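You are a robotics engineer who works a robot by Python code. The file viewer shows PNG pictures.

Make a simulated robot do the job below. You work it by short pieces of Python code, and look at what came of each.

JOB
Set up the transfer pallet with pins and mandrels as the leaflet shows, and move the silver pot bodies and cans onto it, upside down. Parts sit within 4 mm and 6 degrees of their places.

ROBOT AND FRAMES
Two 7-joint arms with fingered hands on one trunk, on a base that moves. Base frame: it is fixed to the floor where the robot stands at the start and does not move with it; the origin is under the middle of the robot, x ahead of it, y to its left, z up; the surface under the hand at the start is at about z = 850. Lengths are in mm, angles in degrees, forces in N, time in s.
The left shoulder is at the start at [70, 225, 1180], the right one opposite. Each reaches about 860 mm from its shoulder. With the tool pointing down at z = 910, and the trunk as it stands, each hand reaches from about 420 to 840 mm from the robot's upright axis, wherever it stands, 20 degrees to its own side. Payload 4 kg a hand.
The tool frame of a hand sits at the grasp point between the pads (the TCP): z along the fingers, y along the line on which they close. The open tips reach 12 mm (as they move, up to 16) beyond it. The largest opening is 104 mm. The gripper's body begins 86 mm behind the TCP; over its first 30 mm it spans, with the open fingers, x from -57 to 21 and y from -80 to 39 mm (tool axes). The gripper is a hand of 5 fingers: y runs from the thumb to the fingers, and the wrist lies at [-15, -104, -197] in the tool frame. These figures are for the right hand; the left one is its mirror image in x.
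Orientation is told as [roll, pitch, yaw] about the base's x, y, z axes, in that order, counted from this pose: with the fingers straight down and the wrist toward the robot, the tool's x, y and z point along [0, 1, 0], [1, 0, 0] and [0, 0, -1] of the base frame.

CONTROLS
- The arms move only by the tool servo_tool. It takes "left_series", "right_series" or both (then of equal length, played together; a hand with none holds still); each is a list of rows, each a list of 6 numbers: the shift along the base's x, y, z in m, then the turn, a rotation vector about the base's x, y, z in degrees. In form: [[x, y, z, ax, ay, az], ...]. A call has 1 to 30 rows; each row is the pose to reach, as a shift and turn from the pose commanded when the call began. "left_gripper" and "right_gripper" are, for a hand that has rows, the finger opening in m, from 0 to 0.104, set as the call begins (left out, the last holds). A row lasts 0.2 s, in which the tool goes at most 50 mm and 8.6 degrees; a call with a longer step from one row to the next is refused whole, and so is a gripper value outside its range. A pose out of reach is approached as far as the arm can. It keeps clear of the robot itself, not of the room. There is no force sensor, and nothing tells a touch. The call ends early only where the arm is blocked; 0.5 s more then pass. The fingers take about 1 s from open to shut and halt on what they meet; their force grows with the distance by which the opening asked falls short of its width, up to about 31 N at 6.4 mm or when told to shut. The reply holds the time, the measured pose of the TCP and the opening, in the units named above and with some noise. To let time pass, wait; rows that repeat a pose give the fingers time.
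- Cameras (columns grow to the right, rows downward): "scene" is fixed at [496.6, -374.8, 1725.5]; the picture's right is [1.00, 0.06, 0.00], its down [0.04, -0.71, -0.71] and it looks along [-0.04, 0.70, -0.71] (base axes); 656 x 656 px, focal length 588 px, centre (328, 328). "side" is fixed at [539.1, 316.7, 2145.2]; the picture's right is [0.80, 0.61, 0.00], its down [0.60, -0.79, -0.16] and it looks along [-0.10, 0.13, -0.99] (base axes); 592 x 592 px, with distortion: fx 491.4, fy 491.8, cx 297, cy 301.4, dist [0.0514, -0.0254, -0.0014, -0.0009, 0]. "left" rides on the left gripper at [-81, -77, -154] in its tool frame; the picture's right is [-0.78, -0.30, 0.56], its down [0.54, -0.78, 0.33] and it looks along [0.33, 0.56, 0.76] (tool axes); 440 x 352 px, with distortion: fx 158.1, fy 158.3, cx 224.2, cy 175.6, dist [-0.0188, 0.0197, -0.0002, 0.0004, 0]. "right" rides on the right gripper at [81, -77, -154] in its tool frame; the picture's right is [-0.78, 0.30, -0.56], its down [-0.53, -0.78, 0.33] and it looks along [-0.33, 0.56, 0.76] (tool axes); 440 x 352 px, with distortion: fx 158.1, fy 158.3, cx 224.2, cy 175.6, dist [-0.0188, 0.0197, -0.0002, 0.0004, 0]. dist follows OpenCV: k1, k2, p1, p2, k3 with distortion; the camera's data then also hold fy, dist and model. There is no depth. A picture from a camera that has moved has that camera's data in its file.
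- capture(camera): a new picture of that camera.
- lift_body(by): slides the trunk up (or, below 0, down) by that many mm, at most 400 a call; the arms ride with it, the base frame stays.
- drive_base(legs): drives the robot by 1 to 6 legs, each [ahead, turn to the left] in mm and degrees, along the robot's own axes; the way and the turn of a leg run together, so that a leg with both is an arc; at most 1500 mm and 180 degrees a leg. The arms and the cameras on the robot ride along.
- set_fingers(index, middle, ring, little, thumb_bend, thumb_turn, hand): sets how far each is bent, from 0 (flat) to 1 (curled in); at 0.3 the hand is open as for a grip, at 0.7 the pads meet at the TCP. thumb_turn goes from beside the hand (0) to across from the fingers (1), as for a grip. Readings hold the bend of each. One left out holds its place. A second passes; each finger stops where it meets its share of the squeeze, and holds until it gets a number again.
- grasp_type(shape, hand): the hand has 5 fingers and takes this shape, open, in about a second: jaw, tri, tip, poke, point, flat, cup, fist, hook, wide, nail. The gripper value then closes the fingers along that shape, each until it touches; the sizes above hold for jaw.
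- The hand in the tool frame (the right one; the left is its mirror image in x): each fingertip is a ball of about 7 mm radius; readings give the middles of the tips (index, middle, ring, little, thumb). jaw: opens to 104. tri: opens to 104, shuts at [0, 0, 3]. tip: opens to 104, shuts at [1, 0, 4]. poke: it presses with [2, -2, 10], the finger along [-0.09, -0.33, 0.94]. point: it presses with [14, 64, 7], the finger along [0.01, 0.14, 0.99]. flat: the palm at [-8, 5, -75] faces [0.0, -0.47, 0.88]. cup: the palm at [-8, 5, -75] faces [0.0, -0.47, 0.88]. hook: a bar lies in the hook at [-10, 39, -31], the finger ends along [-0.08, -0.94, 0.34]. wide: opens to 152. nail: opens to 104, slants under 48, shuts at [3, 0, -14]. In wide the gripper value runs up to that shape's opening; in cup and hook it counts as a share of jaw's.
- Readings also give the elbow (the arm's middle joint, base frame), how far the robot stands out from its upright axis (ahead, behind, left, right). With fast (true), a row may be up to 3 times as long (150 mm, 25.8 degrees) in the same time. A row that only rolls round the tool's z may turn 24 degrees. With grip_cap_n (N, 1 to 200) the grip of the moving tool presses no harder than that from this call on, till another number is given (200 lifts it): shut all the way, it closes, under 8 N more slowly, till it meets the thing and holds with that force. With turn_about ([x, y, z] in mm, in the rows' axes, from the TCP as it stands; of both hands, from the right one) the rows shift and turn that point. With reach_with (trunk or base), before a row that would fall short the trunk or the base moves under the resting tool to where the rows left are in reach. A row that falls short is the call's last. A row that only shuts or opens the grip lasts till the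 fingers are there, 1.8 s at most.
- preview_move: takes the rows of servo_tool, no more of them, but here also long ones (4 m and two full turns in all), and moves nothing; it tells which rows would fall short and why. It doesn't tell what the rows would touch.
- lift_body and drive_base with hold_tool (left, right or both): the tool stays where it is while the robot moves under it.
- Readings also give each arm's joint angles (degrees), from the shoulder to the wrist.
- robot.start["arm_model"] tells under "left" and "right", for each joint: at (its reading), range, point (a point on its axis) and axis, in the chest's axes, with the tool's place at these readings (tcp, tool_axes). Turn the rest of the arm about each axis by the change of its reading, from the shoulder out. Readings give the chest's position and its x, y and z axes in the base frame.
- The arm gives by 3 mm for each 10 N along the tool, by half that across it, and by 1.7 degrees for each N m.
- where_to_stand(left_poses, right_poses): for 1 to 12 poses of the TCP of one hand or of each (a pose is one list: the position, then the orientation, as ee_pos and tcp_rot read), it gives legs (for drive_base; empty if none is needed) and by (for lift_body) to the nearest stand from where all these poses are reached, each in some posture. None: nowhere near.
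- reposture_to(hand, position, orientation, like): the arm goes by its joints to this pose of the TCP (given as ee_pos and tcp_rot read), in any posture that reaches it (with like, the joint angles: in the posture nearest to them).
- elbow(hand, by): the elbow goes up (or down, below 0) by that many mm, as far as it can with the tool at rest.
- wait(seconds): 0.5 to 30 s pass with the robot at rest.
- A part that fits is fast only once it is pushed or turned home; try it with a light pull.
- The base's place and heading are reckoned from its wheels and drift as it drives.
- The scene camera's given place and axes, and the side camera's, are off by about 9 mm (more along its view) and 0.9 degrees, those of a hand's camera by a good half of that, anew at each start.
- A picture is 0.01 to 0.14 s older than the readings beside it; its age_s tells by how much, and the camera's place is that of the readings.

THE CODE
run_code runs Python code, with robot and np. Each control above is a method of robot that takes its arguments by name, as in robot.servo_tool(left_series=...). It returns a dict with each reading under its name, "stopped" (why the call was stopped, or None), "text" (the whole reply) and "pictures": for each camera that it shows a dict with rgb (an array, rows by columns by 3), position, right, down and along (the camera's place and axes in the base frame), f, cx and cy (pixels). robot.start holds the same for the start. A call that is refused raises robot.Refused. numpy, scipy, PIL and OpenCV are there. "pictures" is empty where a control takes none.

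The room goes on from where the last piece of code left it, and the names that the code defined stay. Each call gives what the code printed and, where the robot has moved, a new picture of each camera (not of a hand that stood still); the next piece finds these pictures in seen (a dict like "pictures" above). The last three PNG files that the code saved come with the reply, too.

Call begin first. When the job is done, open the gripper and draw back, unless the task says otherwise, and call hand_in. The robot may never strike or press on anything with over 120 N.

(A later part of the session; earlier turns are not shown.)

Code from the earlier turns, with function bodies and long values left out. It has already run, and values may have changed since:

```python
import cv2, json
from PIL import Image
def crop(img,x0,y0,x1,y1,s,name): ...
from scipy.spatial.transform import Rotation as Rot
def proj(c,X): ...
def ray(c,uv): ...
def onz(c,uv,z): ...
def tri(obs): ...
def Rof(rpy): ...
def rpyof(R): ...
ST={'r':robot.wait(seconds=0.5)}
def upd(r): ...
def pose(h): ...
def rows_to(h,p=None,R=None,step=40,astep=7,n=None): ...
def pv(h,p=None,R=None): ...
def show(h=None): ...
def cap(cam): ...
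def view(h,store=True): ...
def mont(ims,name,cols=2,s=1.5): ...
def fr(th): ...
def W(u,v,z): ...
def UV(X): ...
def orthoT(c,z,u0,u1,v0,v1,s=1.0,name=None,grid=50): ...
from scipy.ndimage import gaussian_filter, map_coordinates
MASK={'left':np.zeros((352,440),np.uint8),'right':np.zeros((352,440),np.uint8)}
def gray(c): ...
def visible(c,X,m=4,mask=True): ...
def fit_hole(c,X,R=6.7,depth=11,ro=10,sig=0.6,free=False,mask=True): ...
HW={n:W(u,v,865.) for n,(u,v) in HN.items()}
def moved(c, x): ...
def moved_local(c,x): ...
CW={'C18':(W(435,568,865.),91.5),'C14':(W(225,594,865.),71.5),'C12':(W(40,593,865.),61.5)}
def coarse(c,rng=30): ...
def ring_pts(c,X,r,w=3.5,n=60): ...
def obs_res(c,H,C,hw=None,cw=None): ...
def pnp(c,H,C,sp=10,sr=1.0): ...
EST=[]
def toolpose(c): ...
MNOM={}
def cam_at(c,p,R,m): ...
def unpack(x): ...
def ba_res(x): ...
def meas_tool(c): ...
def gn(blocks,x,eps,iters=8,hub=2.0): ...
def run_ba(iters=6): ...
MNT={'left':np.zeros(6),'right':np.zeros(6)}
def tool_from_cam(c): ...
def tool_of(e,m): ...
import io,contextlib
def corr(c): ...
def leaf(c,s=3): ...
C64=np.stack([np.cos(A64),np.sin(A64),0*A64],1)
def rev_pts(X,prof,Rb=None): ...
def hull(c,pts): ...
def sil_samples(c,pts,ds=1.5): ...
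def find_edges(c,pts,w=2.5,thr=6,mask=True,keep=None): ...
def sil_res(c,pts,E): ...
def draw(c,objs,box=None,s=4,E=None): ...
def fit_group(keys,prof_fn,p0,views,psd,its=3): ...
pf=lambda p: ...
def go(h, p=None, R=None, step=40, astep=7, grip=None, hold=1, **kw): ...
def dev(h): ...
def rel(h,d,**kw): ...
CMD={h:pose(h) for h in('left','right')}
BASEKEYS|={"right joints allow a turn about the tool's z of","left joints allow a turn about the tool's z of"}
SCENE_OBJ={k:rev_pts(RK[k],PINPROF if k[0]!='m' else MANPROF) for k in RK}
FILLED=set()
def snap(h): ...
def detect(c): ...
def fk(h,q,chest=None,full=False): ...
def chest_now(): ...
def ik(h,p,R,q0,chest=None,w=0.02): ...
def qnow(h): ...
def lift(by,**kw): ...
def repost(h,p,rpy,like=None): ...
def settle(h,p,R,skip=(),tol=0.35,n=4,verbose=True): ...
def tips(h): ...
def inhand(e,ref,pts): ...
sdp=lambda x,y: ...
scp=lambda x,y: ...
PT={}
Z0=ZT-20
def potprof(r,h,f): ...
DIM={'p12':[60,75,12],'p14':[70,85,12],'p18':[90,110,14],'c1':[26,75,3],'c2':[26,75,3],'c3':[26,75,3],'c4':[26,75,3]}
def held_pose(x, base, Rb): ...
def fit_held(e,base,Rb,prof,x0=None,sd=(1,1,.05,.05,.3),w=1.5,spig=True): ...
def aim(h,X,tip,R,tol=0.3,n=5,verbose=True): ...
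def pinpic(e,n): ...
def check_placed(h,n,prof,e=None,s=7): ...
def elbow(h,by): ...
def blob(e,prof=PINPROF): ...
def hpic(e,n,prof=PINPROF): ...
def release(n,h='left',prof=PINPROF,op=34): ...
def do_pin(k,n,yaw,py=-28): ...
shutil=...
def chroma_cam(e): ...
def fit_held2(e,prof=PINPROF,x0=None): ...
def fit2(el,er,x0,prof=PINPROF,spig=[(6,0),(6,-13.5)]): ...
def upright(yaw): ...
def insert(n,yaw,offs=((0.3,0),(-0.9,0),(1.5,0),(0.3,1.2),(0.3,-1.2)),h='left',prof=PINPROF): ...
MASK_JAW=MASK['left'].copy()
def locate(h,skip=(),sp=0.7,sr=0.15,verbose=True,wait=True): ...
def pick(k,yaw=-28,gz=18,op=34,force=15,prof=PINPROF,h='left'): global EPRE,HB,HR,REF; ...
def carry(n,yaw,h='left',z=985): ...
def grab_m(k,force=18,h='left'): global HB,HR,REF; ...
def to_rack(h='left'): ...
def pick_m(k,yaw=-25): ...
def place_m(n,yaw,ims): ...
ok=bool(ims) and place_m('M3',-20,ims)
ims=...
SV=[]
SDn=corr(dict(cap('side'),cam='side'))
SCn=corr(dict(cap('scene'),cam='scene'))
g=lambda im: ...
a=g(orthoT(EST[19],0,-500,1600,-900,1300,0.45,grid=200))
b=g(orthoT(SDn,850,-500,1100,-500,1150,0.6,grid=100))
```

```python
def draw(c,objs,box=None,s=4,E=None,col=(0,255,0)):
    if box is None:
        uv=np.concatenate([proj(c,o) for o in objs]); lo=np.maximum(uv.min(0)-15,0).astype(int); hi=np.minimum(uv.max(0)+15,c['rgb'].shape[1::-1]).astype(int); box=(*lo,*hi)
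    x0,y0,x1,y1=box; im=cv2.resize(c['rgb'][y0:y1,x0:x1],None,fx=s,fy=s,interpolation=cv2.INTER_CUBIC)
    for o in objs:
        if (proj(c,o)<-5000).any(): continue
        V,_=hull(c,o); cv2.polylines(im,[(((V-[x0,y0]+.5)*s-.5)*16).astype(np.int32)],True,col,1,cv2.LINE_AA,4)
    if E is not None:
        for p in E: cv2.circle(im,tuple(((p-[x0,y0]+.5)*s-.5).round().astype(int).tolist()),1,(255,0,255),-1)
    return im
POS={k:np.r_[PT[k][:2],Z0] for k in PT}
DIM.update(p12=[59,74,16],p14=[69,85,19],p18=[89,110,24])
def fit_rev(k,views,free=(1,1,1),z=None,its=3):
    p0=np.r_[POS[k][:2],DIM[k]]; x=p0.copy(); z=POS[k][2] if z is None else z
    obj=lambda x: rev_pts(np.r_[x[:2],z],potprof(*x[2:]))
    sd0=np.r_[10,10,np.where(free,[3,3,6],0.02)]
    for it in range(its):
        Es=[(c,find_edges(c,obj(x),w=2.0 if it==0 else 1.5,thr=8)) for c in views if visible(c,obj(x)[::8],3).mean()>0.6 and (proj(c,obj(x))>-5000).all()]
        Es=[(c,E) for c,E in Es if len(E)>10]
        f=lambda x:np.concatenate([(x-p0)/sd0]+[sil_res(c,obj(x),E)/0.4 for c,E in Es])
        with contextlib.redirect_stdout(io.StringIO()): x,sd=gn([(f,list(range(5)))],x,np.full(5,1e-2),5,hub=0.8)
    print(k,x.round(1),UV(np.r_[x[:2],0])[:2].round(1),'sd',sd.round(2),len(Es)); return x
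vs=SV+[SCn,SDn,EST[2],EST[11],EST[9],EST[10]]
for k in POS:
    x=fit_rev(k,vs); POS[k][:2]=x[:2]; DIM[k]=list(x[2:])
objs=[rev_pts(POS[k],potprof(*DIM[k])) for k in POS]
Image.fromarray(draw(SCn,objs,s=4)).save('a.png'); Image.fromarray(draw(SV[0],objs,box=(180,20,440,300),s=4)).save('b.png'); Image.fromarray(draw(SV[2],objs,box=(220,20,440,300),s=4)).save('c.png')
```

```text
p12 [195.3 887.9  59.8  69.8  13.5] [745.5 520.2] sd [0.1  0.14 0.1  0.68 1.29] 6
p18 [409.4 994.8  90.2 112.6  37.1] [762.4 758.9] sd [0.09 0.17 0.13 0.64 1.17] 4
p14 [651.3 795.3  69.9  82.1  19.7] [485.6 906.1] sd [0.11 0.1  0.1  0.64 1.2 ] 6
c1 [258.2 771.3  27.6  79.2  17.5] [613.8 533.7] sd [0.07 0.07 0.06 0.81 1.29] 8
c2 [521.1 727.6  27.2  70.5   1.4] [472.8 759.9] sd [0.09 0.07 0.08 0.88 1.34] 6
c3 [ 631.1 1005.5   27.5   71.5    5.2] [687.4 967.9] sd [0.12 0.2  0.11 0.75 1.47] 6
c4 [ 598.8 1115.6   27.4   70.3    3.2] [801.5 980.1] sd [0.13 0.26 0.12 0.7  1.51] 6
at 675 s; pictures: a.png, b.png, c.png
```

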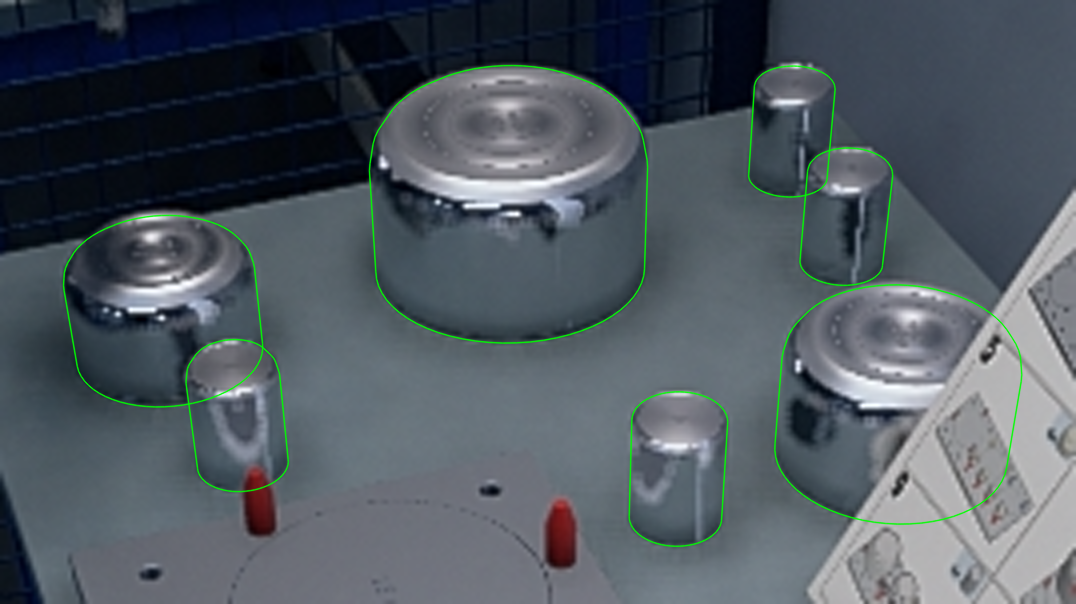

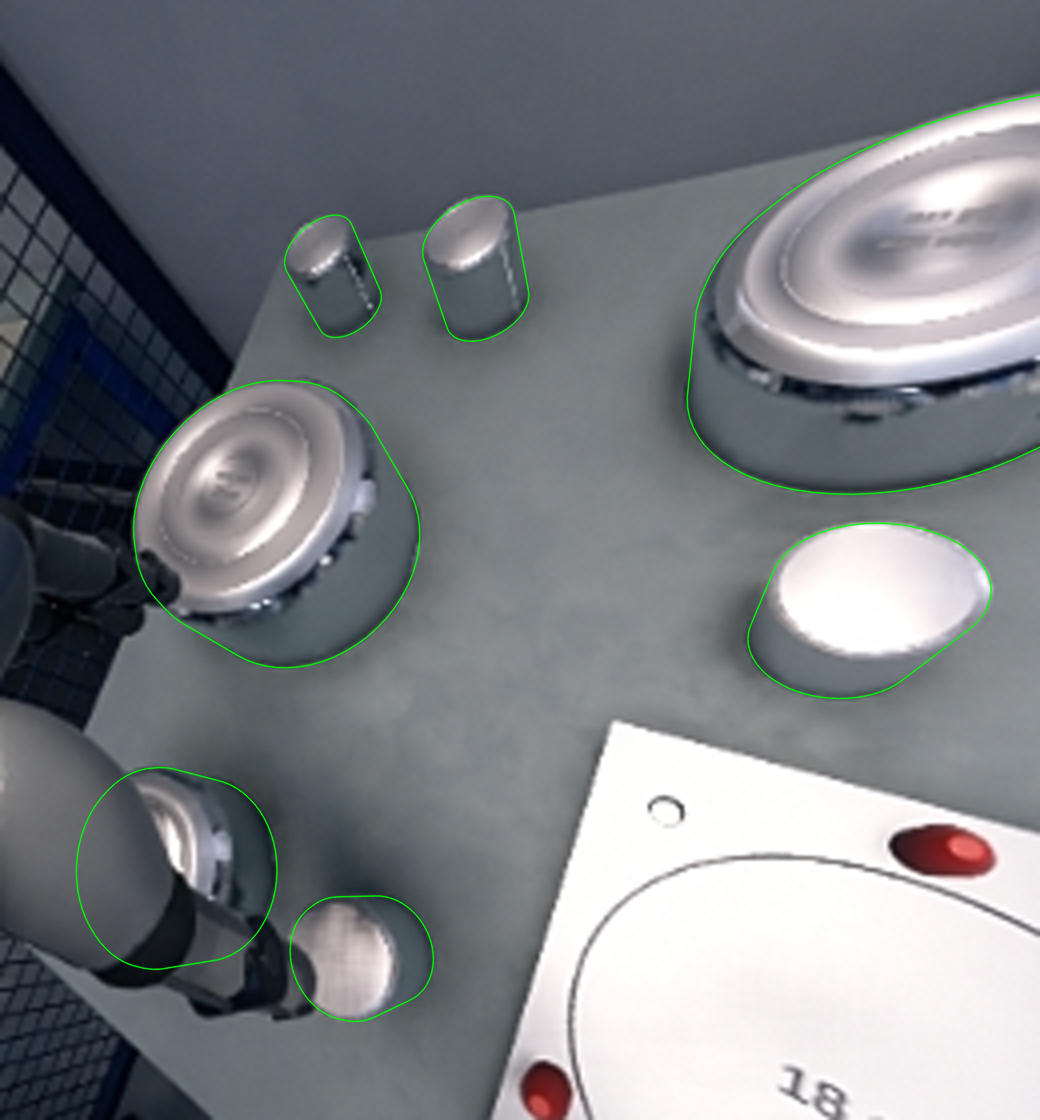

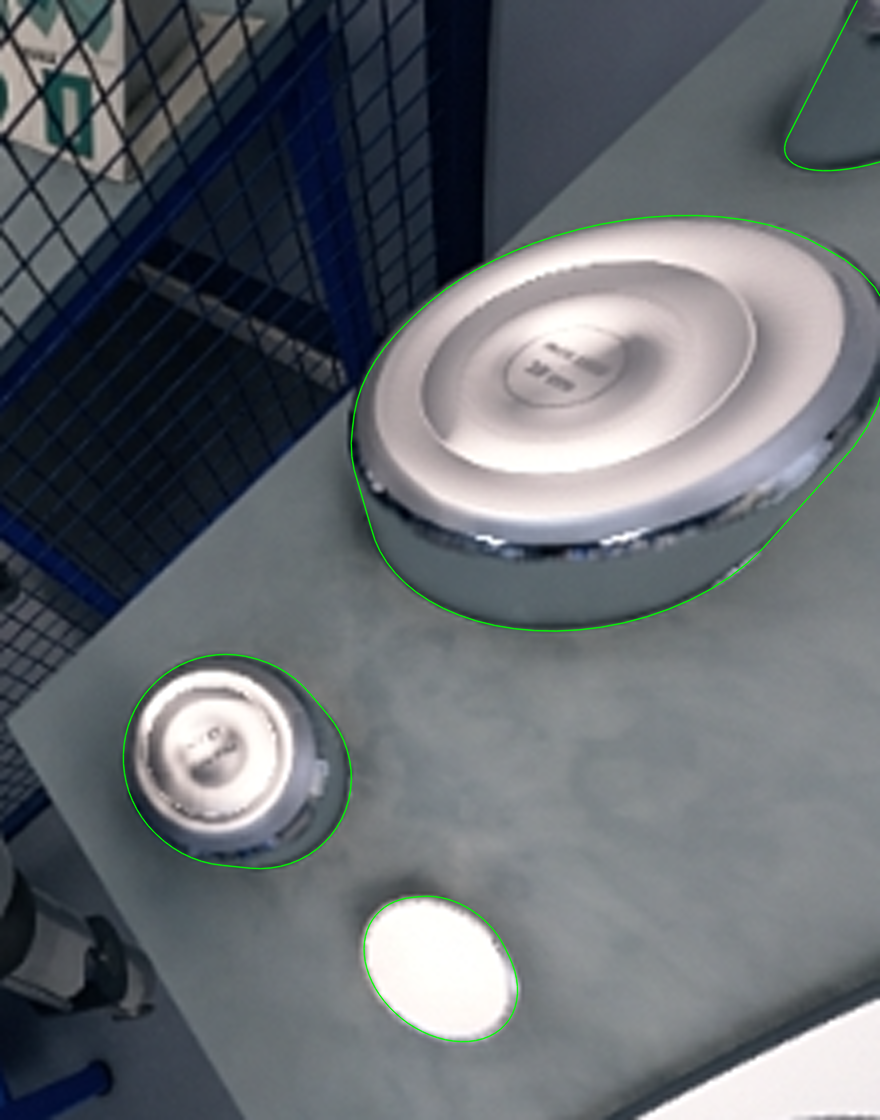

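```python
DIM.update(p12=[60,72,16],p14=[70,84,19],p18=[90,108,25],c1=[27.4,72,3],c2=[27.4,72,3],c3=[27.4,72,3],c4=[27.4,72,3])
for k in POS:
    x=fit_rev(k,vs,free=(0,0,k[0]=='p')); POS[k][:2]=x[:2]
def two_poses(C,yaw,theta=58,zc=72,gapx=0,op=90):
    # C: centre of the rim; returns tool poses of both hands, gapx = clearance (below 0: squeeze)
    out={}; f=np.array([np.cos(np.radians(yaw)),np.sin(np.radians(yaw)),0]); l=np.array([-f[1],f[0],0]); up=np.array([0,0,1.])
    s,c=np.sin(np.radians(theta)),np.cos(np.radians(theta)); yt=op/2+7
    for h,sg in(('right',1),('left',-1)):
        inn=l*sg; z=inn*s-up*c; y=f; x=np.cross(y,z); R=np.c_[x,y,z]
        ti=np.array([8.8*sg,yt,4]); tt=np.array([0,-yt,2.5]); d=(R@(ti-tt))@inn
        R=Rot.from_rotvec(up*(-sg)*np.arctan2(d,2*yt)).as_matrix()@R
        mid=R@(ti+tt)/2; half=np.linalg.norm((R@(ti-tt))[:2])/2
        out[h]=(C-inn*(np.sqrt(97**2-half**2)+gapx)+up*zc-mid,R)
    return out
def chest_at(u,v,hd,z): return W(u,v,z*1.),Rot.from_euler('z',hd,degrees=True).as_matrix()
qL=np.array([30,30,-10,90,-10,-20,10.]); 
def best_ik(h,p,R,ch,seeds=None):
    res=[]
    for q0 in seeds or ([30,30,-20,90,0,0,0],[30,30,-20,90,60,-40,-60],[30,30,-20,90,-60,40,60],[30,30,-20,90,-120,40,-120],[30,30,-20,90,120,-40,120]):
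        q,e_,m=ik(h,p,R,np.array(q0,float),ch); 
        if e_<1: res.append((m,q))
    return sorted(res,key=lambda t:-t[0])
for (ub,vb,hd,zc_) in [(540,130,30,1290)]:
    ch=chest_at(ub,vb,hd,zc_)
    for nm,C,yaw in(('pick',POS['p18'],32),('place',CW['C18'][0],22.5)):
        T=two_poses(C,yaw)
        for h in T:
            print(nm,h,UV(T[h][0]).round(),rpyof(T[h][1]).round(1))
            for m,q in best_ik(h,*T[h],ch)[:3]: 
                pts=fk(h,q,ch,True)[2]; print('    ',q.round(),round(m),'elbow',UV(pts[3]).round(),'wrist',UV(pts[5]).round())
```

```text
p12 [195.2 888.   60.   72.   17.6] [745.7 520.2] sd [0.08 0.09 0.02 0.02 0.25] 6
p18 [409.1 994.6  90.  108.   28.7] [762.4 758.6] sd [0.09 0.11 0.02 0.02 0.25] 4
p14 [651.3 795.3  70.   84.   23.1] [485.5 906.1] sd [0.08 0.08 0.02 0.02 0.23] 6
c1 [258.5 771.   27.3  72.    3. ] [613.4 533.9] sd [0.06 0.07 0.03 0.02 0.02] 8
c2 [520.9 727.7  27.4  72.    3. ] [472.9 759.7] sd [0.06 0.06 0.02 0.02 0.02] 6
c3 [ 630.7 1004.8   27.4   72.     3. ] [686.9 967.2] sd [0.11 0.14 0.02 0.02 0.02] 6
c4 [ 598.6 1115.    27.4   72.     3. ] [801.1 979.7] sd [0.11 0.18 0.02 0.02 0.02] 6
pick right [677. 773. 921.] [58.   0.  28.7]
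     [ 48.  18. -66.  65.  69. -16.  49.] 41 elbow [ 272.  479. 1081.] wrist [ 491.  688. 1013.]
     [  45.   17.  -61.   65. -112.   18. -134.] 38 elbow [ 277.  471. 1070.] wrist [ 491.  688. 1013.]
     [ 37.  11. -44.  65.  63. -27.  35.] 34 elbow [ 302.  443. 1039.] wrist [ 491.  688. 1013.]
pick left [848. 744. 921.] [-58.    0.   35.3]
     [ 29.  34. -25.  65.  98. -42.   1.] 57 elbow [ 967.  297. 1055.] wrist [ 996.  603. 1013.]
     [ 28.  32. -22.  65.  95. -44.   1.] 55 elbow [ 961.  297. 1051.] wrist [ 996.  603. 1013.]
     [ 26.  23.  -6.  65.  81. -53.   1.] 46 elbow [ 920.  302. 1026.] wrist [ 996.  603. 1013.]
place right [349. 573. 941.] [58.   0.  19.2]
     [-11.  79. -34. 116.  64.   8.  61.] 28 elbow [   8.  272. 1212.] wrist [ 180.  459. 1033.]
     [-20.  75. -23. 116.  36.   5.  87.] 28 elbow [  10.  256. 1196.] wrist [ 180.  459. 1033.]
     [-28.  63.  -6. 116. 107. -12.   9.] 28 elbow [  29.  212. 1146.] wrist [ 180.  459. 1033.]
place left [523. 573. 941.] [-58.    0.   25.8]
     [ 22.  30. -60. 111.  18. -31.  87.] 33 elbow [ 937.  268. 1021.] wrist [ 692.  459. 1033.]
     [ 14.  25. -49. 111.  26. -35.  71.] 33 elbow [907. 237. 996.] wrist [ 692.  458. 1033.]
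     [  4.  14. -35. 111.  33. -42.  50.] 33 elbow [847. 197. 969.] wrist [ 692.  458. 1033.]
at 675 s; pictures: none, as the robot has not moved
```

```python
go('left',[380,560,1150],[0,0,30]); show()
lift(1400-ST['r']['chest position'][2]); show()
for h,sg in(('left',1),('right',-1)):
    p=np.array([440,230*sg,1140.]); rpy=[0,-35,0]
    for m,q in best_ik(h,p,Rof(rpy),chest_now(),seeds=[[-10,20,0,120,s*90,-s*40,0] for s in(1,-1)]+[[-10,20,0,120,s*90,s*40,0] for s in(1,-1)]+[[-10,20,0,120,0,-40,0]]):
        print(h,q.round(),round(m),fk(h,q,None,True)[2][3].round())
```

```text
left [377.5, 558.7, 1148.3] [0.2, 0.1, 29.9] gap 97.1 q [23.5, 128.9, -45.9, 117.9, 84.9, -32.1, 50.6] elb [4.0, 491.9, 1487.6]
right [396.7, -328.4, 1069.1] [-0.2, -0.2, 0.2] gap 30.1 q [29.3, 95.5, -40.4, 140.5, -127.7, 57.0, -119.9] elb [73.1, -554.9, 1325.7]
left [379.4, 558.9, 1248.8] [0.1, 0.1, 30.1] gap 97.1 q [23.6, 128.8, -45.9, 117.9, 84.9, -32.2, 50.6] elb [5.3, 492.3, 1587.2]
right [397.6, -327.6, 1169.6] [-0.2, -0.1, 0.2] gap 30.1 q [29.1, 95.4, -40.0, 140.5, -127.7, 57.1, -119.9] elb [74.9, -553.0, 1426.9]
at 681 s; pictures: scene, right, left, side
```

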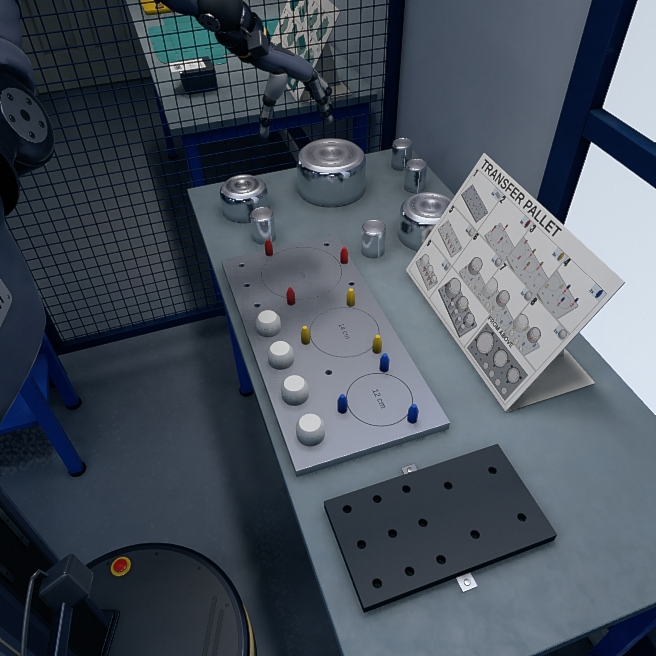

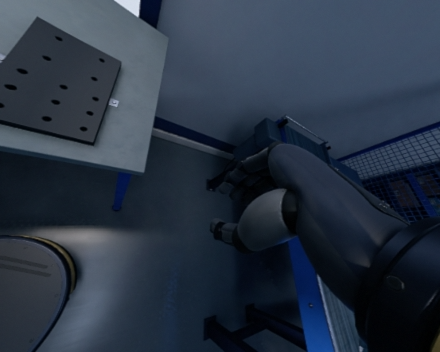

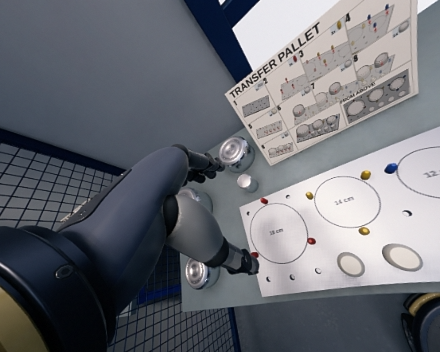

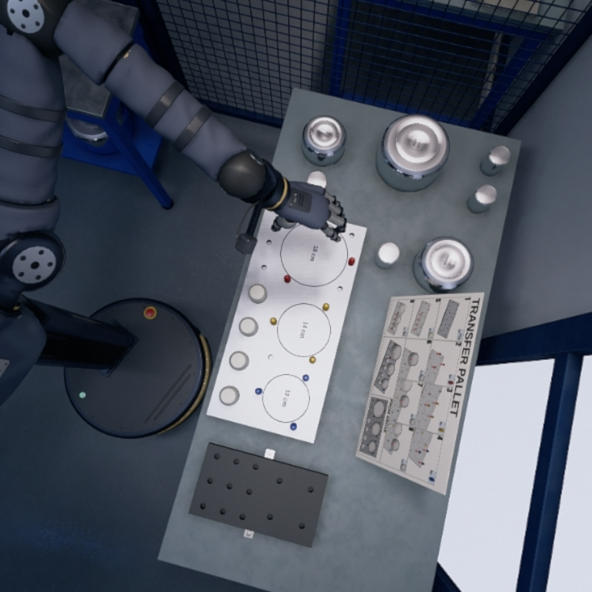

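```python
go('left',grip=90,hold=3,grip_cap_n=200); tips('left'); go('left',grip=104,hold=4); tips('left')
for h,sg in(('left',1),('right',-1)):
    p=np.array([490,220*sg,1090.]); rpy=[0,-25,0]
    for m,q in best_ik(h,p,Rof(rpy),chest_now(),seeds=[[-10,20,0,120,s*90,-s*40,0] for s in(1,-1)]+[[-10,20,0,120,s*90,s*40,0] for s in(1,-1)]+[[-10,20,0,120,0,-40,0]]):
        print(h,q.round(),round(m),fk(h,q,None,True)[2][3].round())
```

```text
gap 89.1 [[-6.1, 52.7, 4.2], [11.0, 51.2, 3.7], [26.5, 53.2, 0.3], [43.2, 52.3, -16.1], [-0.7, -53.5, 2.8]]
gap 99.1 [[-5.9, 58.6, 3.0], [11.5, 59.0, 3.2], [27.4, 60.6, 0.0], [43.2, 55.0, -17.7], [0.3, -59.7, 2.9]]
left [ -7.  21.  -9. 131.  -2. -61.  24.] 13 [  51.  340. 1092.]
left [ -8.  18.  -7. 131.  -1. -61.  20.] 13 [  48.  324. 1087.]
left [ -8.  15.  -6. 131.  -0. -61.  16.] 13 [  46.  308. 1082.]
left [ -8.  13.  -5. 131.   0. -61.  13.] 13 [  44.  295. 1079.]
left [ -8.  13.  -5. 131.   0. -61.  13.] 13 [  44.  295. 1079.]
right [ -7.  20.  -8. 132.  -1. -61.  22.] 12 [  50. -333. 1089.]
right [ -8.  13.  -5. 132.  -0. -61.  13.] 12 [  44. -295. 1079.]
right [ -8.  18.  -8. 132.  -1. -61.  20.] 12 [  48. -324. 1086.]
right [ -8.  13.  -5. 132.  -0. -61.  13.] 12 [  44. -295. 1079.]
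right [ -8.  15.  -6. 132.  -0. -61.  16.] 12 [  46. -308. 1082.]
at 691 s; pictures: scene, side
```

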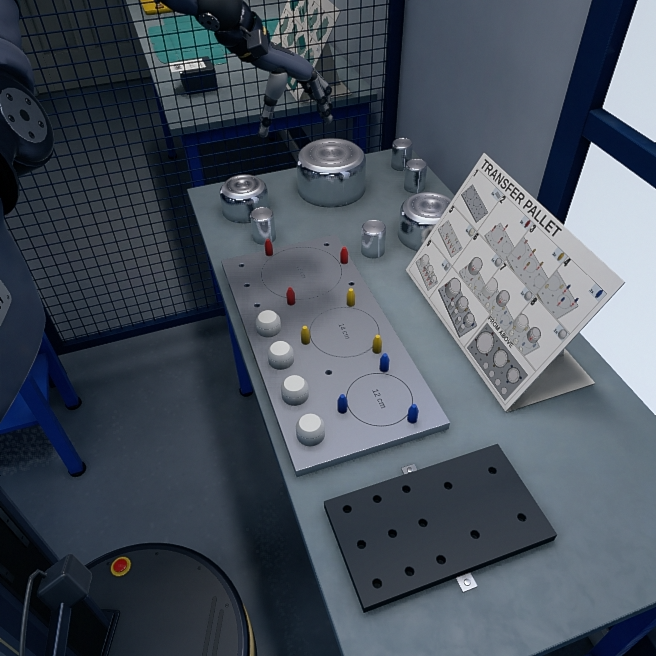

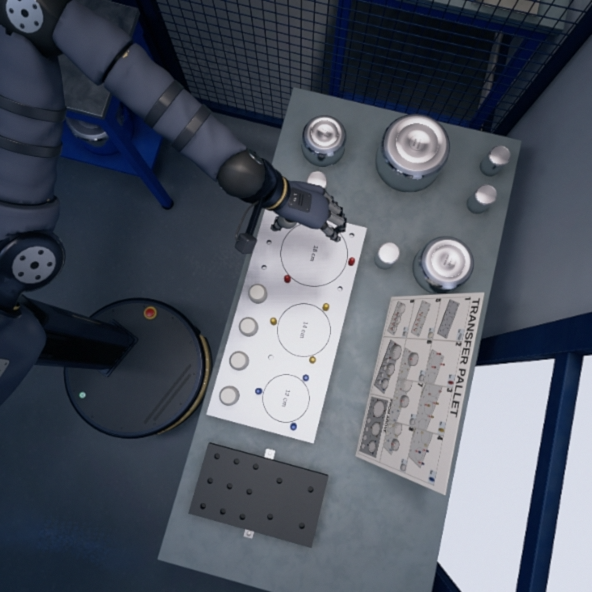

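```python
repost('left',[490,220,1100],[0,-25,0],[-7,21,-9,131,-2,-61,24])
repost('right',[490,-220,1100],[0,-25,0],[-7,21,-9,131,-2,-61,24]); show(); print(ST['r']['stands out'])
tgt=W(530,150,0.); hd=np.degrees(np.arctan2(tgt[1],tgt[0])); print(tgt,hd,np.linalg.norm(tgt))
r=upd(robot.drive_base(legs=[[0,float(hd)],[400,0]])); print(r['robot x, y, heading'],r['stopped'],[k for k in r if k not in BASEKEYS])
```

```text
dev [ 0.4  0.7 -0.1  0.1  0.2 -0.1]
dev [-0.7 -0.5 -0.2 -0.  -0.  -0.2]
left [490.4, 220.8, 1099.8] [0.2, -24.8, -0.2] gap 99.1 q [-2.1, 35.1, -18.3, 132.6, -2.8, -63.7, 39.9] elb [80.5, 408.0, 1124.4]
right [489.3, -220.5, 1099.8] [0.0, -25.0, -0.2] gap 30.1 q [-2.6, 34.4, -17.9, 132.7, -3.2, -63.6, 39.7] elb [77.4, -408.1, 1126.9]
[555.0, 270.0, 484.0, 481.0]
[-64.24028928 547.05866709   0.        ] 96.69748604606448 550.8175741568164
[-62.7, 389.0, 98.6] None []
at 706 s; pictures: scene, right, left, side
```

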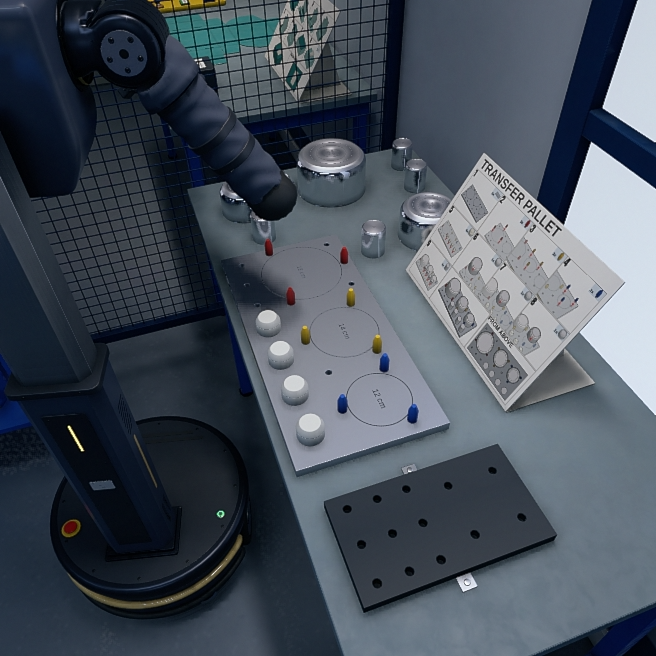

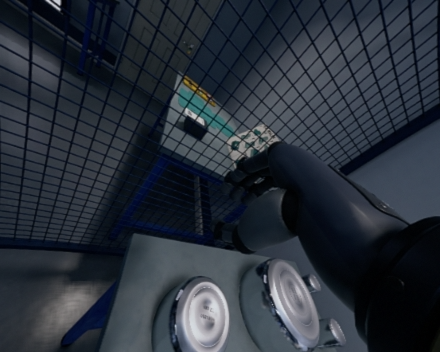

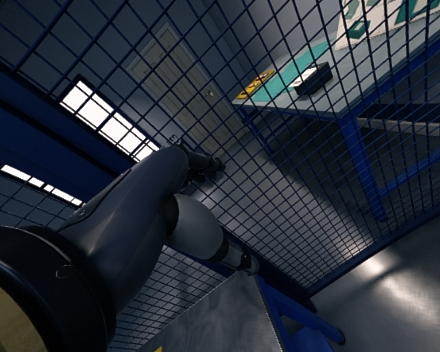

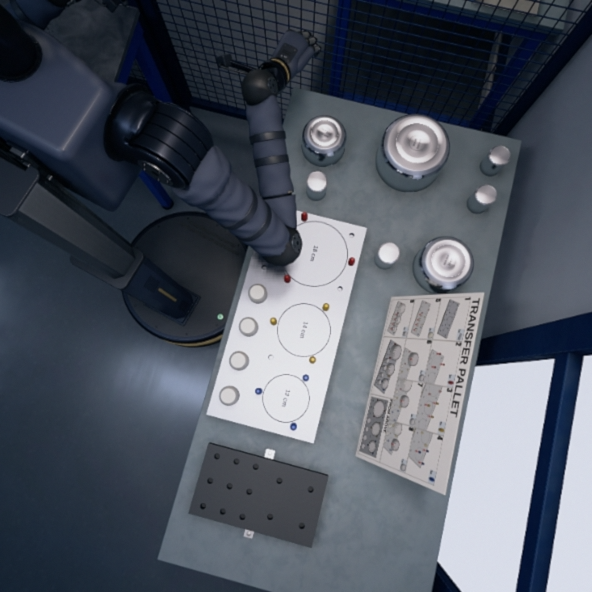

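```python
def plane_u(c,u,v0,v1,z0,z1,s=0.5):
    V,Z=np.meshgrid(np.arange(v0,v1,1/s),np.arange(z1,z0,-1/s))
    X=W(np.full_like(V,u),V,Z); uv=proj(c,X).astype(np.float32)
    im=cv2.remap(gray(c).astype(np.float32),uv[...,0],uv[...,1],cv2.INTER_LINEAR); ok=visible(c,X).reshape(V.shape)
    hp=(im-gaussian_filter(im,5))/(gaussian_filter(im,5)+10); return hp*cv2.erode(ok.astype(np.uint8),np.ones((9,9)))
for u in range(1080,1250,8):
    A=[plane_u(c,u,500,1000,800,1150) for c in (SV[0],SV[2],SCn,EST[11])]
    print(u,[round(float((A[i]*A[j]).sum()/np.sqrt((A[i]**2).sum()*(A[j]**2).sum())),2) for i,j in((0,1),(0,2),(1,2),(0,3),(1,3))])
```

```text
1080 [-0.12, 0.02, -0.06, 0.1, -0.02]
1088 [-0.12, 0.03, -0.07, 0.11, -0.02]
1096 [-0.12, 0.05, -0.06, 0.11, -0.02]
1104 [-0.11, 0.07, -0.03, 0.11, -0.02]
1112 [-0.09, 0.1, 0.0, 0.11, -0.01]
1120 [-0.06, 0.14, 0.05, 0.12, 0.01]
1128 [-0.0, 0.19, 0.11, 0.16, 0.04]
1136 [0.06, 0.25, 0.18, 0.24, 0.09]
1144 [0.14, 0.31, 0.24, 0.34, 0.12]
1152 [0.21, 0.35, 0.26, 0.41, 0.14]
1160 [0.26, 0.35, 0.21, 0.41, 0.14]
1168 [0.27, 0.33, 0.13, 0.34, 0.12]
1176 [0.25, 0.28, 0.05, 0.25, 0.09]
1184 [0.19, 0.23, 0.0, 0.19, 0.05]
1192 [0.12, 0.19, -0.03, 0.16, 0.02]
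1200 [0.05, 0.15, -0.05, 0.17, -0.0]
1208 [-0.01, 0.13, -0.05, 0.18, -0.02]
1216 [-0.05, 0.12, -0.05, 0.18, -0.04]
1224 [-0.08, 0.11, -0.03, 0.19, -0.04]
1232 [-0.09, 0.11, -0.01, 0.21, -0.04]
1240 [-0.1, 0.1, 0.02, 0.22, -0.04]
1248 [-0.1, 0.11, 0.04, 0.24, -0.03]
at 706 s; pictures: none, as the robot has not moved
```

```python
r=upd(robot.drive_base(legs=[[0,-30],[185,0],[0,-38],[-65,0]])); print(r['robot x, y, heading'],r['stopped'],[k for k in r if k not in BASEKEYS])
x,y,hd=r['robot x, y, heading']; print(UV(np.array([x,y,0.]))); show()
```

```text
[-52.1, 533.8, 30.5] None []
[513.10470128 156.14229255   0.        ]
left [260.9, 971.1, 1097.8] [0.0, -24.9, 30.4] gap 99.1 q [-2.4, 34.9, -18.1, 132.6, -2.8, -63.3, 40.0] elb [-195.2, 924.7, 1127.0]
right [484.0, 592.5, 1099.2] [0.0, -24.9, 30.5] gap 30.1 q [-2.5, 34.4, -17.9, 132.7, -2.9, -63.6, 39.5] elb [220.9, 223.8, 1127.3]
at 712 s; pictures: scene, right, left, side
```

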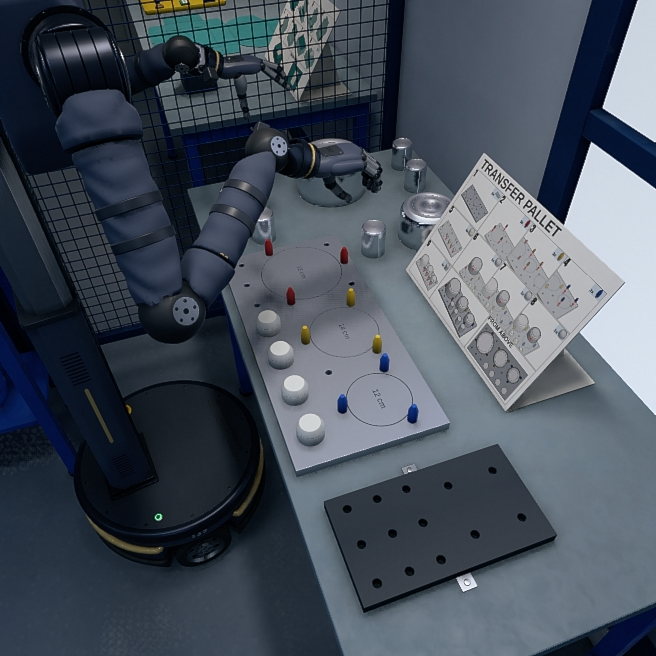

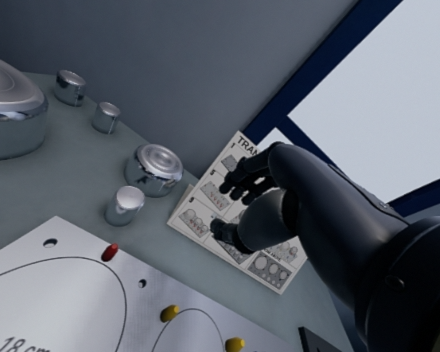

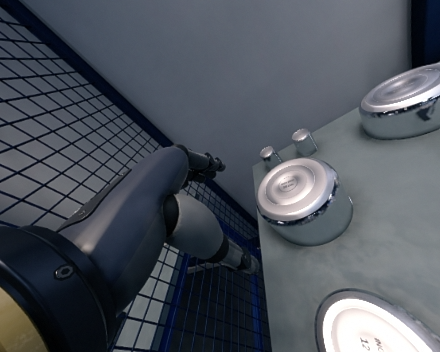

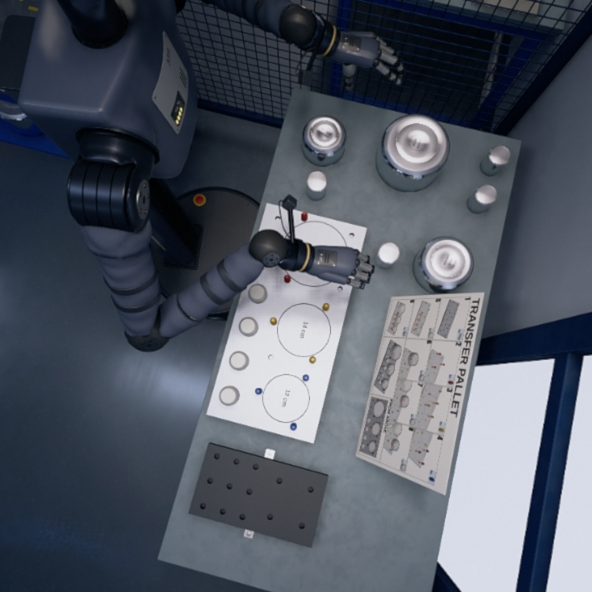

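```python
ODO={'R':np.eye(3),'t':np.zeros(3)}
def o2t(p): return ODO['R']@np.asarray(p,float)+ODO['t']
def conv(r):
    d=dict(r); d['raw']=r
    for h in('left','right'):
        d[h+'_ee_pos']=list(o2t(r[h+'_ee_pos']).round(2)); d[h+'_elbow']=list(o2t(r[h+'_elbow']).round(0))
        d[h+'_tcp_rot']=list(rpyof(ODO['R']@Rof(r[h+'_tcp_rot'])).round(3))
    d['chest position']=list(o2t(r['chest position'])); d['chest axes']=(np.array(r['chest axes'])@ODO['R'].T).tolist()
    return d
def upd(r):
    if 'left_ee_pos' in r: ST['r']=conv(r)
    if r.get('stopped'): print('STOPPED:',r['stopped'])
    return r
def show(h=None):
    r=ST['r']
    for hh in ([h] if h else ['left','right']):
        print(hh,'uvz',UV(np.array(r[hh+'_ee_pos'])).round(1),np.round(r[hh+'_tcp_rot'],1),'gap',r[hh+'_finger_gap'],'q',np.round(r[hh+'_joint angles']),'elb uvz',UV(np.array(r[hh+'_elbow'])).round())
def snap(h):
    c=dict(cap(h)); c['cam']=h; c['st']={k:v for k,v in ST['r'].items() if k not in('pictures','text','raw')}
    if h in MNOM:
        c['position']=o2t(c['position'])
        for k in('right','down','along'): c[k]=ODO['R']@c[k]
    return c
def fixed(cam): return corr(dict(cap(cam),cam=cam))
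def set_odo(dR,dt):
    # true_new = dR @ true_old + dt
    ODO['R']=dR@ODO['R']; ODO['t']=dR@ODO['t']+dt
    for h in CMD: CMD[h]=(dR@CMD[h][0]+dt,dR@CMD[h][1])
    ST['r']=conv(ST['r']['raw'])
def mkrow(h,p,R):
    p0,Rc=CMD[h]; return list(ODO['R'].T@(p-p0)/1000)+list(ODO['R'].T@Rot.from_matrix(R@Rc.T).as_rotvec(degrees=True))
def play(paths,hold=1,grip=None,**kw):
    # paths: {hand:[(p,R),...]} absolute poses in the true frame
    n=len(next(iter(paths.values()))); i=0
    while i<n:
        m=n-i if n-i+hold<=30 else min(28,n-i-1); last=i+m>=n; a={}
        for h,P_ in paths.items():
            rows=[mkrow(h,*pp) for pp in P_[i:i+m]]; a[h+'_series']=rows+[rows[-1]]*(hold if last else 0)
            g=grip.get(h) if isinstance(grip,dict) else grip
            if g is not None: a[h+'_gripper']=g/1000
        r=upd(robot.servo_tool(**a,**kw)); i+=m
        for h,P_ in paths.items(): CMD[h]=P_[i-1]
        extra=[k for k in r if k not in BASEKEYS]
        if r.get('stopped') or extra:
            print('NOTE',r.get('stopped'),{k:r[k] for k in extra})
            if r.get('stopped') or 'short' in r['text']:
                for h in paths: CMD[h]=pose(h)
                raise RuntimeError('move cut short')
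    for h in paths:
        if np.linalg.norm(dev(h)[:3])>6: print('dev',h,dev(h))
    return r
def interp(A,B,n):
    rv=Rot.from_matrix(B[1]@A[1].T).as_rotvec()
    return [(A[0]+(B[0]-A[0])*k/n,Rot.from_rotvec(rv*k/n).as_matrix()@A[1]) for k in range(1,n+1)]
def nsteps(A,B,step,astep): return max(1,int(np.ceil(max(np.linalg.norm(B[0]-A[0])/step,np.degrees(Rot.from_matrix(B[1]@A[1].T).magnitude())/astep))))
def go2(T,step=40,astep=7,**kw):
    n=max(nsteps(CMD[h],T[h],step,astep) for h in T)
    return play({h:interp(CMD[h],T[h],n) for h in T},**kw)
def go(h,p=None,R=None,step=40,astep=7,grip=None,hold=1,**kw):
    if R is not None and np.ndim(R)==1: R=Rof(R)
    return go2({h:(CMD[h][0] if p is None else np.asarray(p,float),CMD[h][1] if R is None else R)},step,astep,grip=grip,hold=hold,**kw)
def pv2(T,via=None):
    a={}; 
    n=max(nsteps(CMD[h],T[h],100,20) for h in T)
    for h in T: a[h+'_series']=[mkrow(h,*pp) for pp in interp(CMD[h],T[h],n)]
    return robot.preview_move(**a)['text']
def pv(h,p=None,R=None):
    if R is not None and np.ndim(R)==1: R=Rof(R)
    return pv2({h:(CMD[h][0] if p is None else np.asarray(p,float),CMD[h][1] if R is None else R)})
def repost(h,p,R,like=None):
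    if np.ndim(R)==1: R=Rof(R)
    p=np.asarray(p,float)
    a=dict(hand=h,position=[float(v) for v in ODO['R'].T@(p-ODO['t'])],orientation=[float(v) for v in rpyof(ODO['R'].T@R)])
    if like is not None: a['like']=[float(v) for v in like]
    r=upd(robot.reposture_to(**a)); CMD[h]=(p,R); return r
upd(robot.wait(seconds=0.5)); CMD={h:pose(h) for h in('left','right')}
for k in [k for k in HW if k[0]=='k']: HW.pop(k)
MASK['right']=cv2.dilate(MASK['right'],np.ones((3,3)))
go('right',W(300,600,1060.),[0,0,22],grip=104); go('left',W(620,620,1080.),[0,0,15]); show()
upd(robot.wait(seconds=.5)); cr=corr(snap('right')); cl=corr(snap('left'))
def overlay(c,s=2.5,box=(0,0,440,352)):
    return draw(c,list(SCENE_OBJ.values())+[HW[n]+C64*6.7 for n in HW if n not in FILLED]+[X+C64*r for n,(X,r) in CW.items() if n not in FILLED]+[rev_pts(POS[k],potprof(*DIM[k])) for k in POS],box=box,s=s)
Image.fromarray(overlay(cr)).save('a.png'); Image.fromarray(overlay(cl)).save('b.png')
```

```text
left uvz [ 619.6  618.7 1080.4] [ 0.1  0.  14.9] gap 99.1 q [ 22.  12. -38. 119.   8. -95.  28.] elb uvz [ 820.  321. 1108.]
right uvz [ 299.8  601.4 1060. ] [ 0.2 -0.2 21.8] gap 96.2 q [ -6.  40.  -9. 136.  17. -86.  41.] elb uvz [  92.  280. 1145.]
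at 716 s; pictures: scene, right, left, side, a.png, b.png
```

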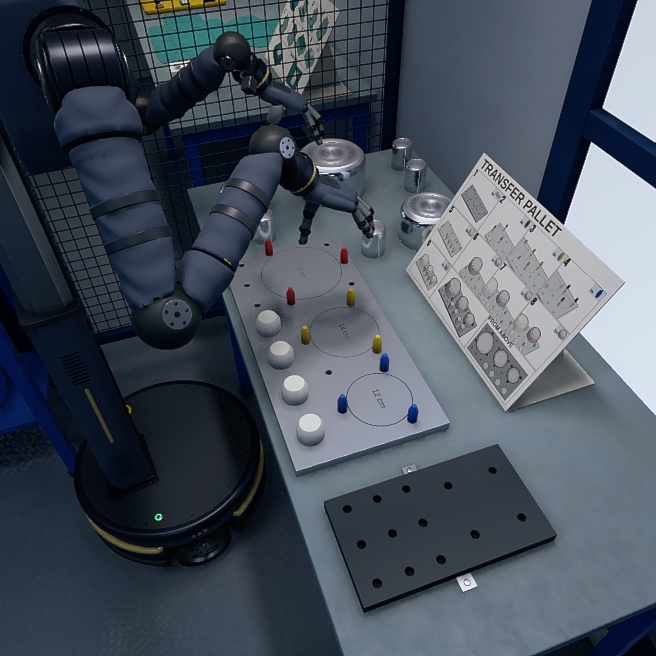

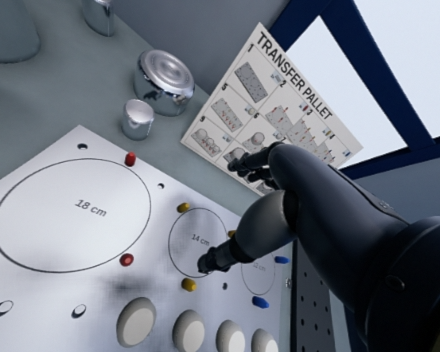

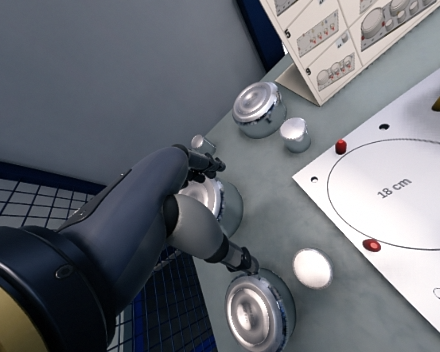

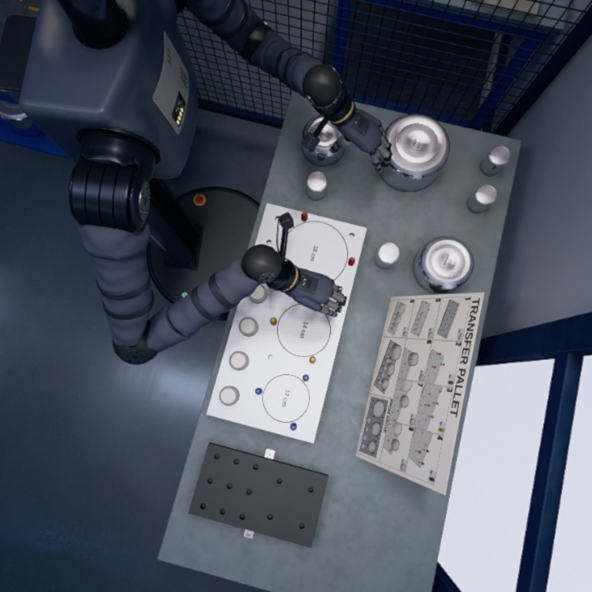

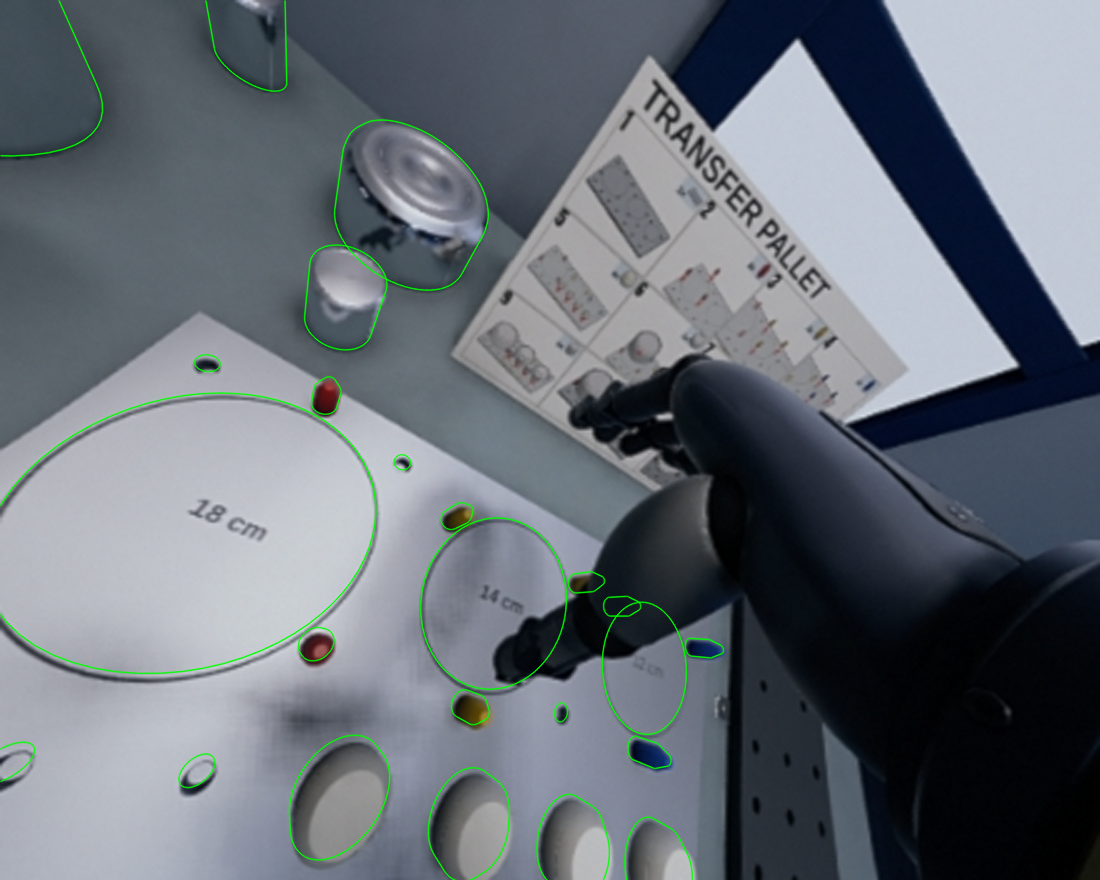

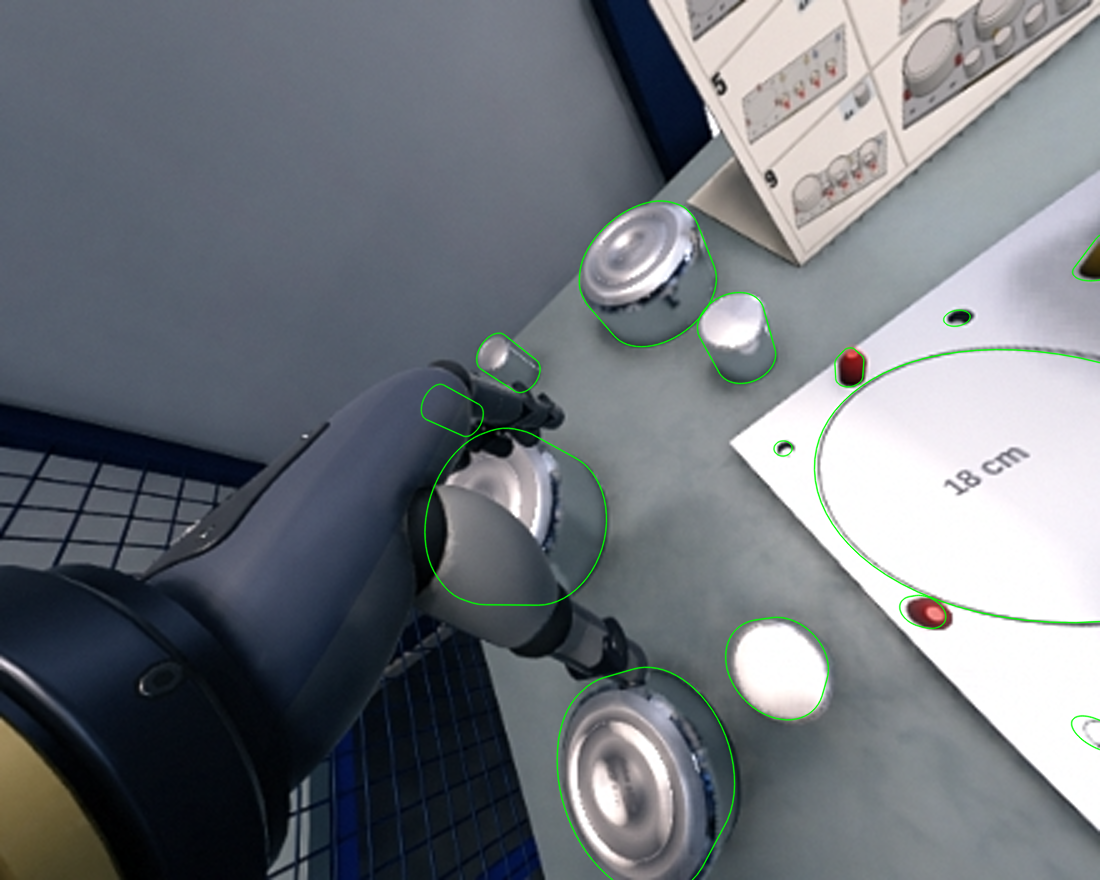

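```python
def feats(e,skip=(),w=2):
    H,C=detect(e)
    Es=[(o,find_edges(e,o,w=w)) for k,o in SCENE_OBJ.items() if k not in skip and visible(e,o[::8],3,False).all() and visible(e,o[::8],3).mean()>0.6]
    return H,C,[(o,E) for o,E in Es if len(E)>8]
def register(snaps,x0=None,apply=True):
    n=len(snaps); x=np.zeros(3+6*n); piv=np.mean([meas_tool(c)[0] for c in snaps],0)*[1,1,0]
    if x0 is not None: x[:3]=x0
    def Tq(x):
        dR=Rot.from_rotvec([0,0,x[2]]).as_matrix(); return dR,piv+[x[0],x[1],0]-dR@piv
    def mk(x,j):
        c=snaps[j]; pm,Rm=meas_tool(c); dR,dt=Tq(x); y=x[3+6*j:9+6*j]
        return cam_at(c,dR@pm+dt+y[:3],Rot.from_rotvec(y[3:]).as_matrix()@dR@Rm,MNT[c['cam']])
    for c in snaps: gray(c)
    for it in range(3):
        F=[feats(mk(x,j),w=3.5 if it==0 else 2) for j in range(n)]
        blocks=[(lambda x:x[:3]/[20,20,.03],[0,1,2])]
        for j,(H,C,Es) in enumerate(F):
            blocks.append((lambda x,j=j,H=H,C=C,Es=Es:np.concatenate([obs_res(mk(x,j),H,C),x[3+6*j:6+6*j]/0.7,x[6+6*j:9+6*j]/np.radians(.15)]+[sil_res(mk(x,j),o,E)/0.7 for o,E in Es]),[0,1,2]+list(range(3+6*j,9+6*j))))
        with contextlib.redirect_stdout(io.StringIO()): x,sd=gn(blocks,x,np.r_[1e-3,1e-3,1e-5,np.tile([1e-3]*3+[1e-5]*3,n)],6,hub=2.0 if it==0 else 1.0)
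    print('odo shift',x[:2].round(2),'turn',np.degrees(x[2]).round(2),'sd',sd[:2].round(2),np.degrees(sd[2]).round(2))
    for j in range(n): print('  ',snaps[j]['cam'],x[3+6*j:6+6*j].round(1),np.degrees(x[6+6*j:9+6*j]).round(2),len(F[j][0]),sum(len(v) for v in F[j][1].values()),len(F[j][2]))
    if apply: set_odo(*Tq(x))
    return [mk(x,j) for j in range(n)]
sn=[snap('right'),snap('left')]
go2({'right':(W(250,640,1030.),Rof([0,0,10])),'left':(W(560,640,1060.),Rof([0,0,0]))}); upd(robot.wait(seconds=.5)); sn+=[snap('right'),snap('left')]
go2({'right':(W(330,660,1040.),Rof([10,0,35])),'left':(W(640,680,1060.),Rof([-15,0,5]))}); upd(robot.wait(seconds=.5)); sn+=[snap('right'),snap('left')]
RV=register(sn); show()
for h in('left','right'): upd(robot.grasp_type(shape='tri',hand=h))
go2({h:CMD[h] for h in CMD},grip=90,hold=4,grip_cap_n=200); tips('left'); tips('right')
Image.fromarray(overlay(RV[5])).save('a.png')
```

```text
odo shift [1.88 2.6 ] turn -0.17 sd [0.34 0.32] 0.06
   right [ 0.4  0.4 -0.4] [-0.02  0.1  -0.  ] 3 86 5
   left [-0.2 -0.4  0.2] [ 0.07  0.04 -0.23] 2 33 2
   right [-0.1  0.4 -1.2] [-0.15 -0.02  0.04] 2 78 5
   left [0.1 0.  0.3] [ 0.13 -0.12 -0.06] 2 59 3
   right [ 0.3  0.1 -0.8] [ 0.07 -0.07 -0.03] 2 99 4
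   left [-0.5 -0.5  0. ] [ 0.08  0.01 -0.02] 2 44 3
left uvz [ 641.6  685.5 1059.3] [-14.8  -0.1   4.8] gap 99.1 q [ 29.  20. -32. 102.  38. -75.  18.] elb uvz [ 870.  348. 1136.]
right uvz [ 332.4  662.3 1039.9] [ 9.8 -0.1 34.9] gap 96.2 q [  3.  40. -11. 120.  35. -71.  26.] elb uvz [  99.  319. 1151.]
gap 90.5 [[-7.7, 52.1, 4.2], [9.5, 52.1, 4.5], [24.2, -7.0, -55.0], [35.9, -8.4, -62.0], [-0.1, -52.2, 2.9]]
gap 91.9 [[8.0, 50.3, 5.2], [-9.6, 52.0, 4.5], [-25.0, -6.8, -56.0], [-36.8, -7.7, -61.7], [0.4, -53.2, 3.1]]
at 729 s; pictures: scene, right, left, side, a.png
```

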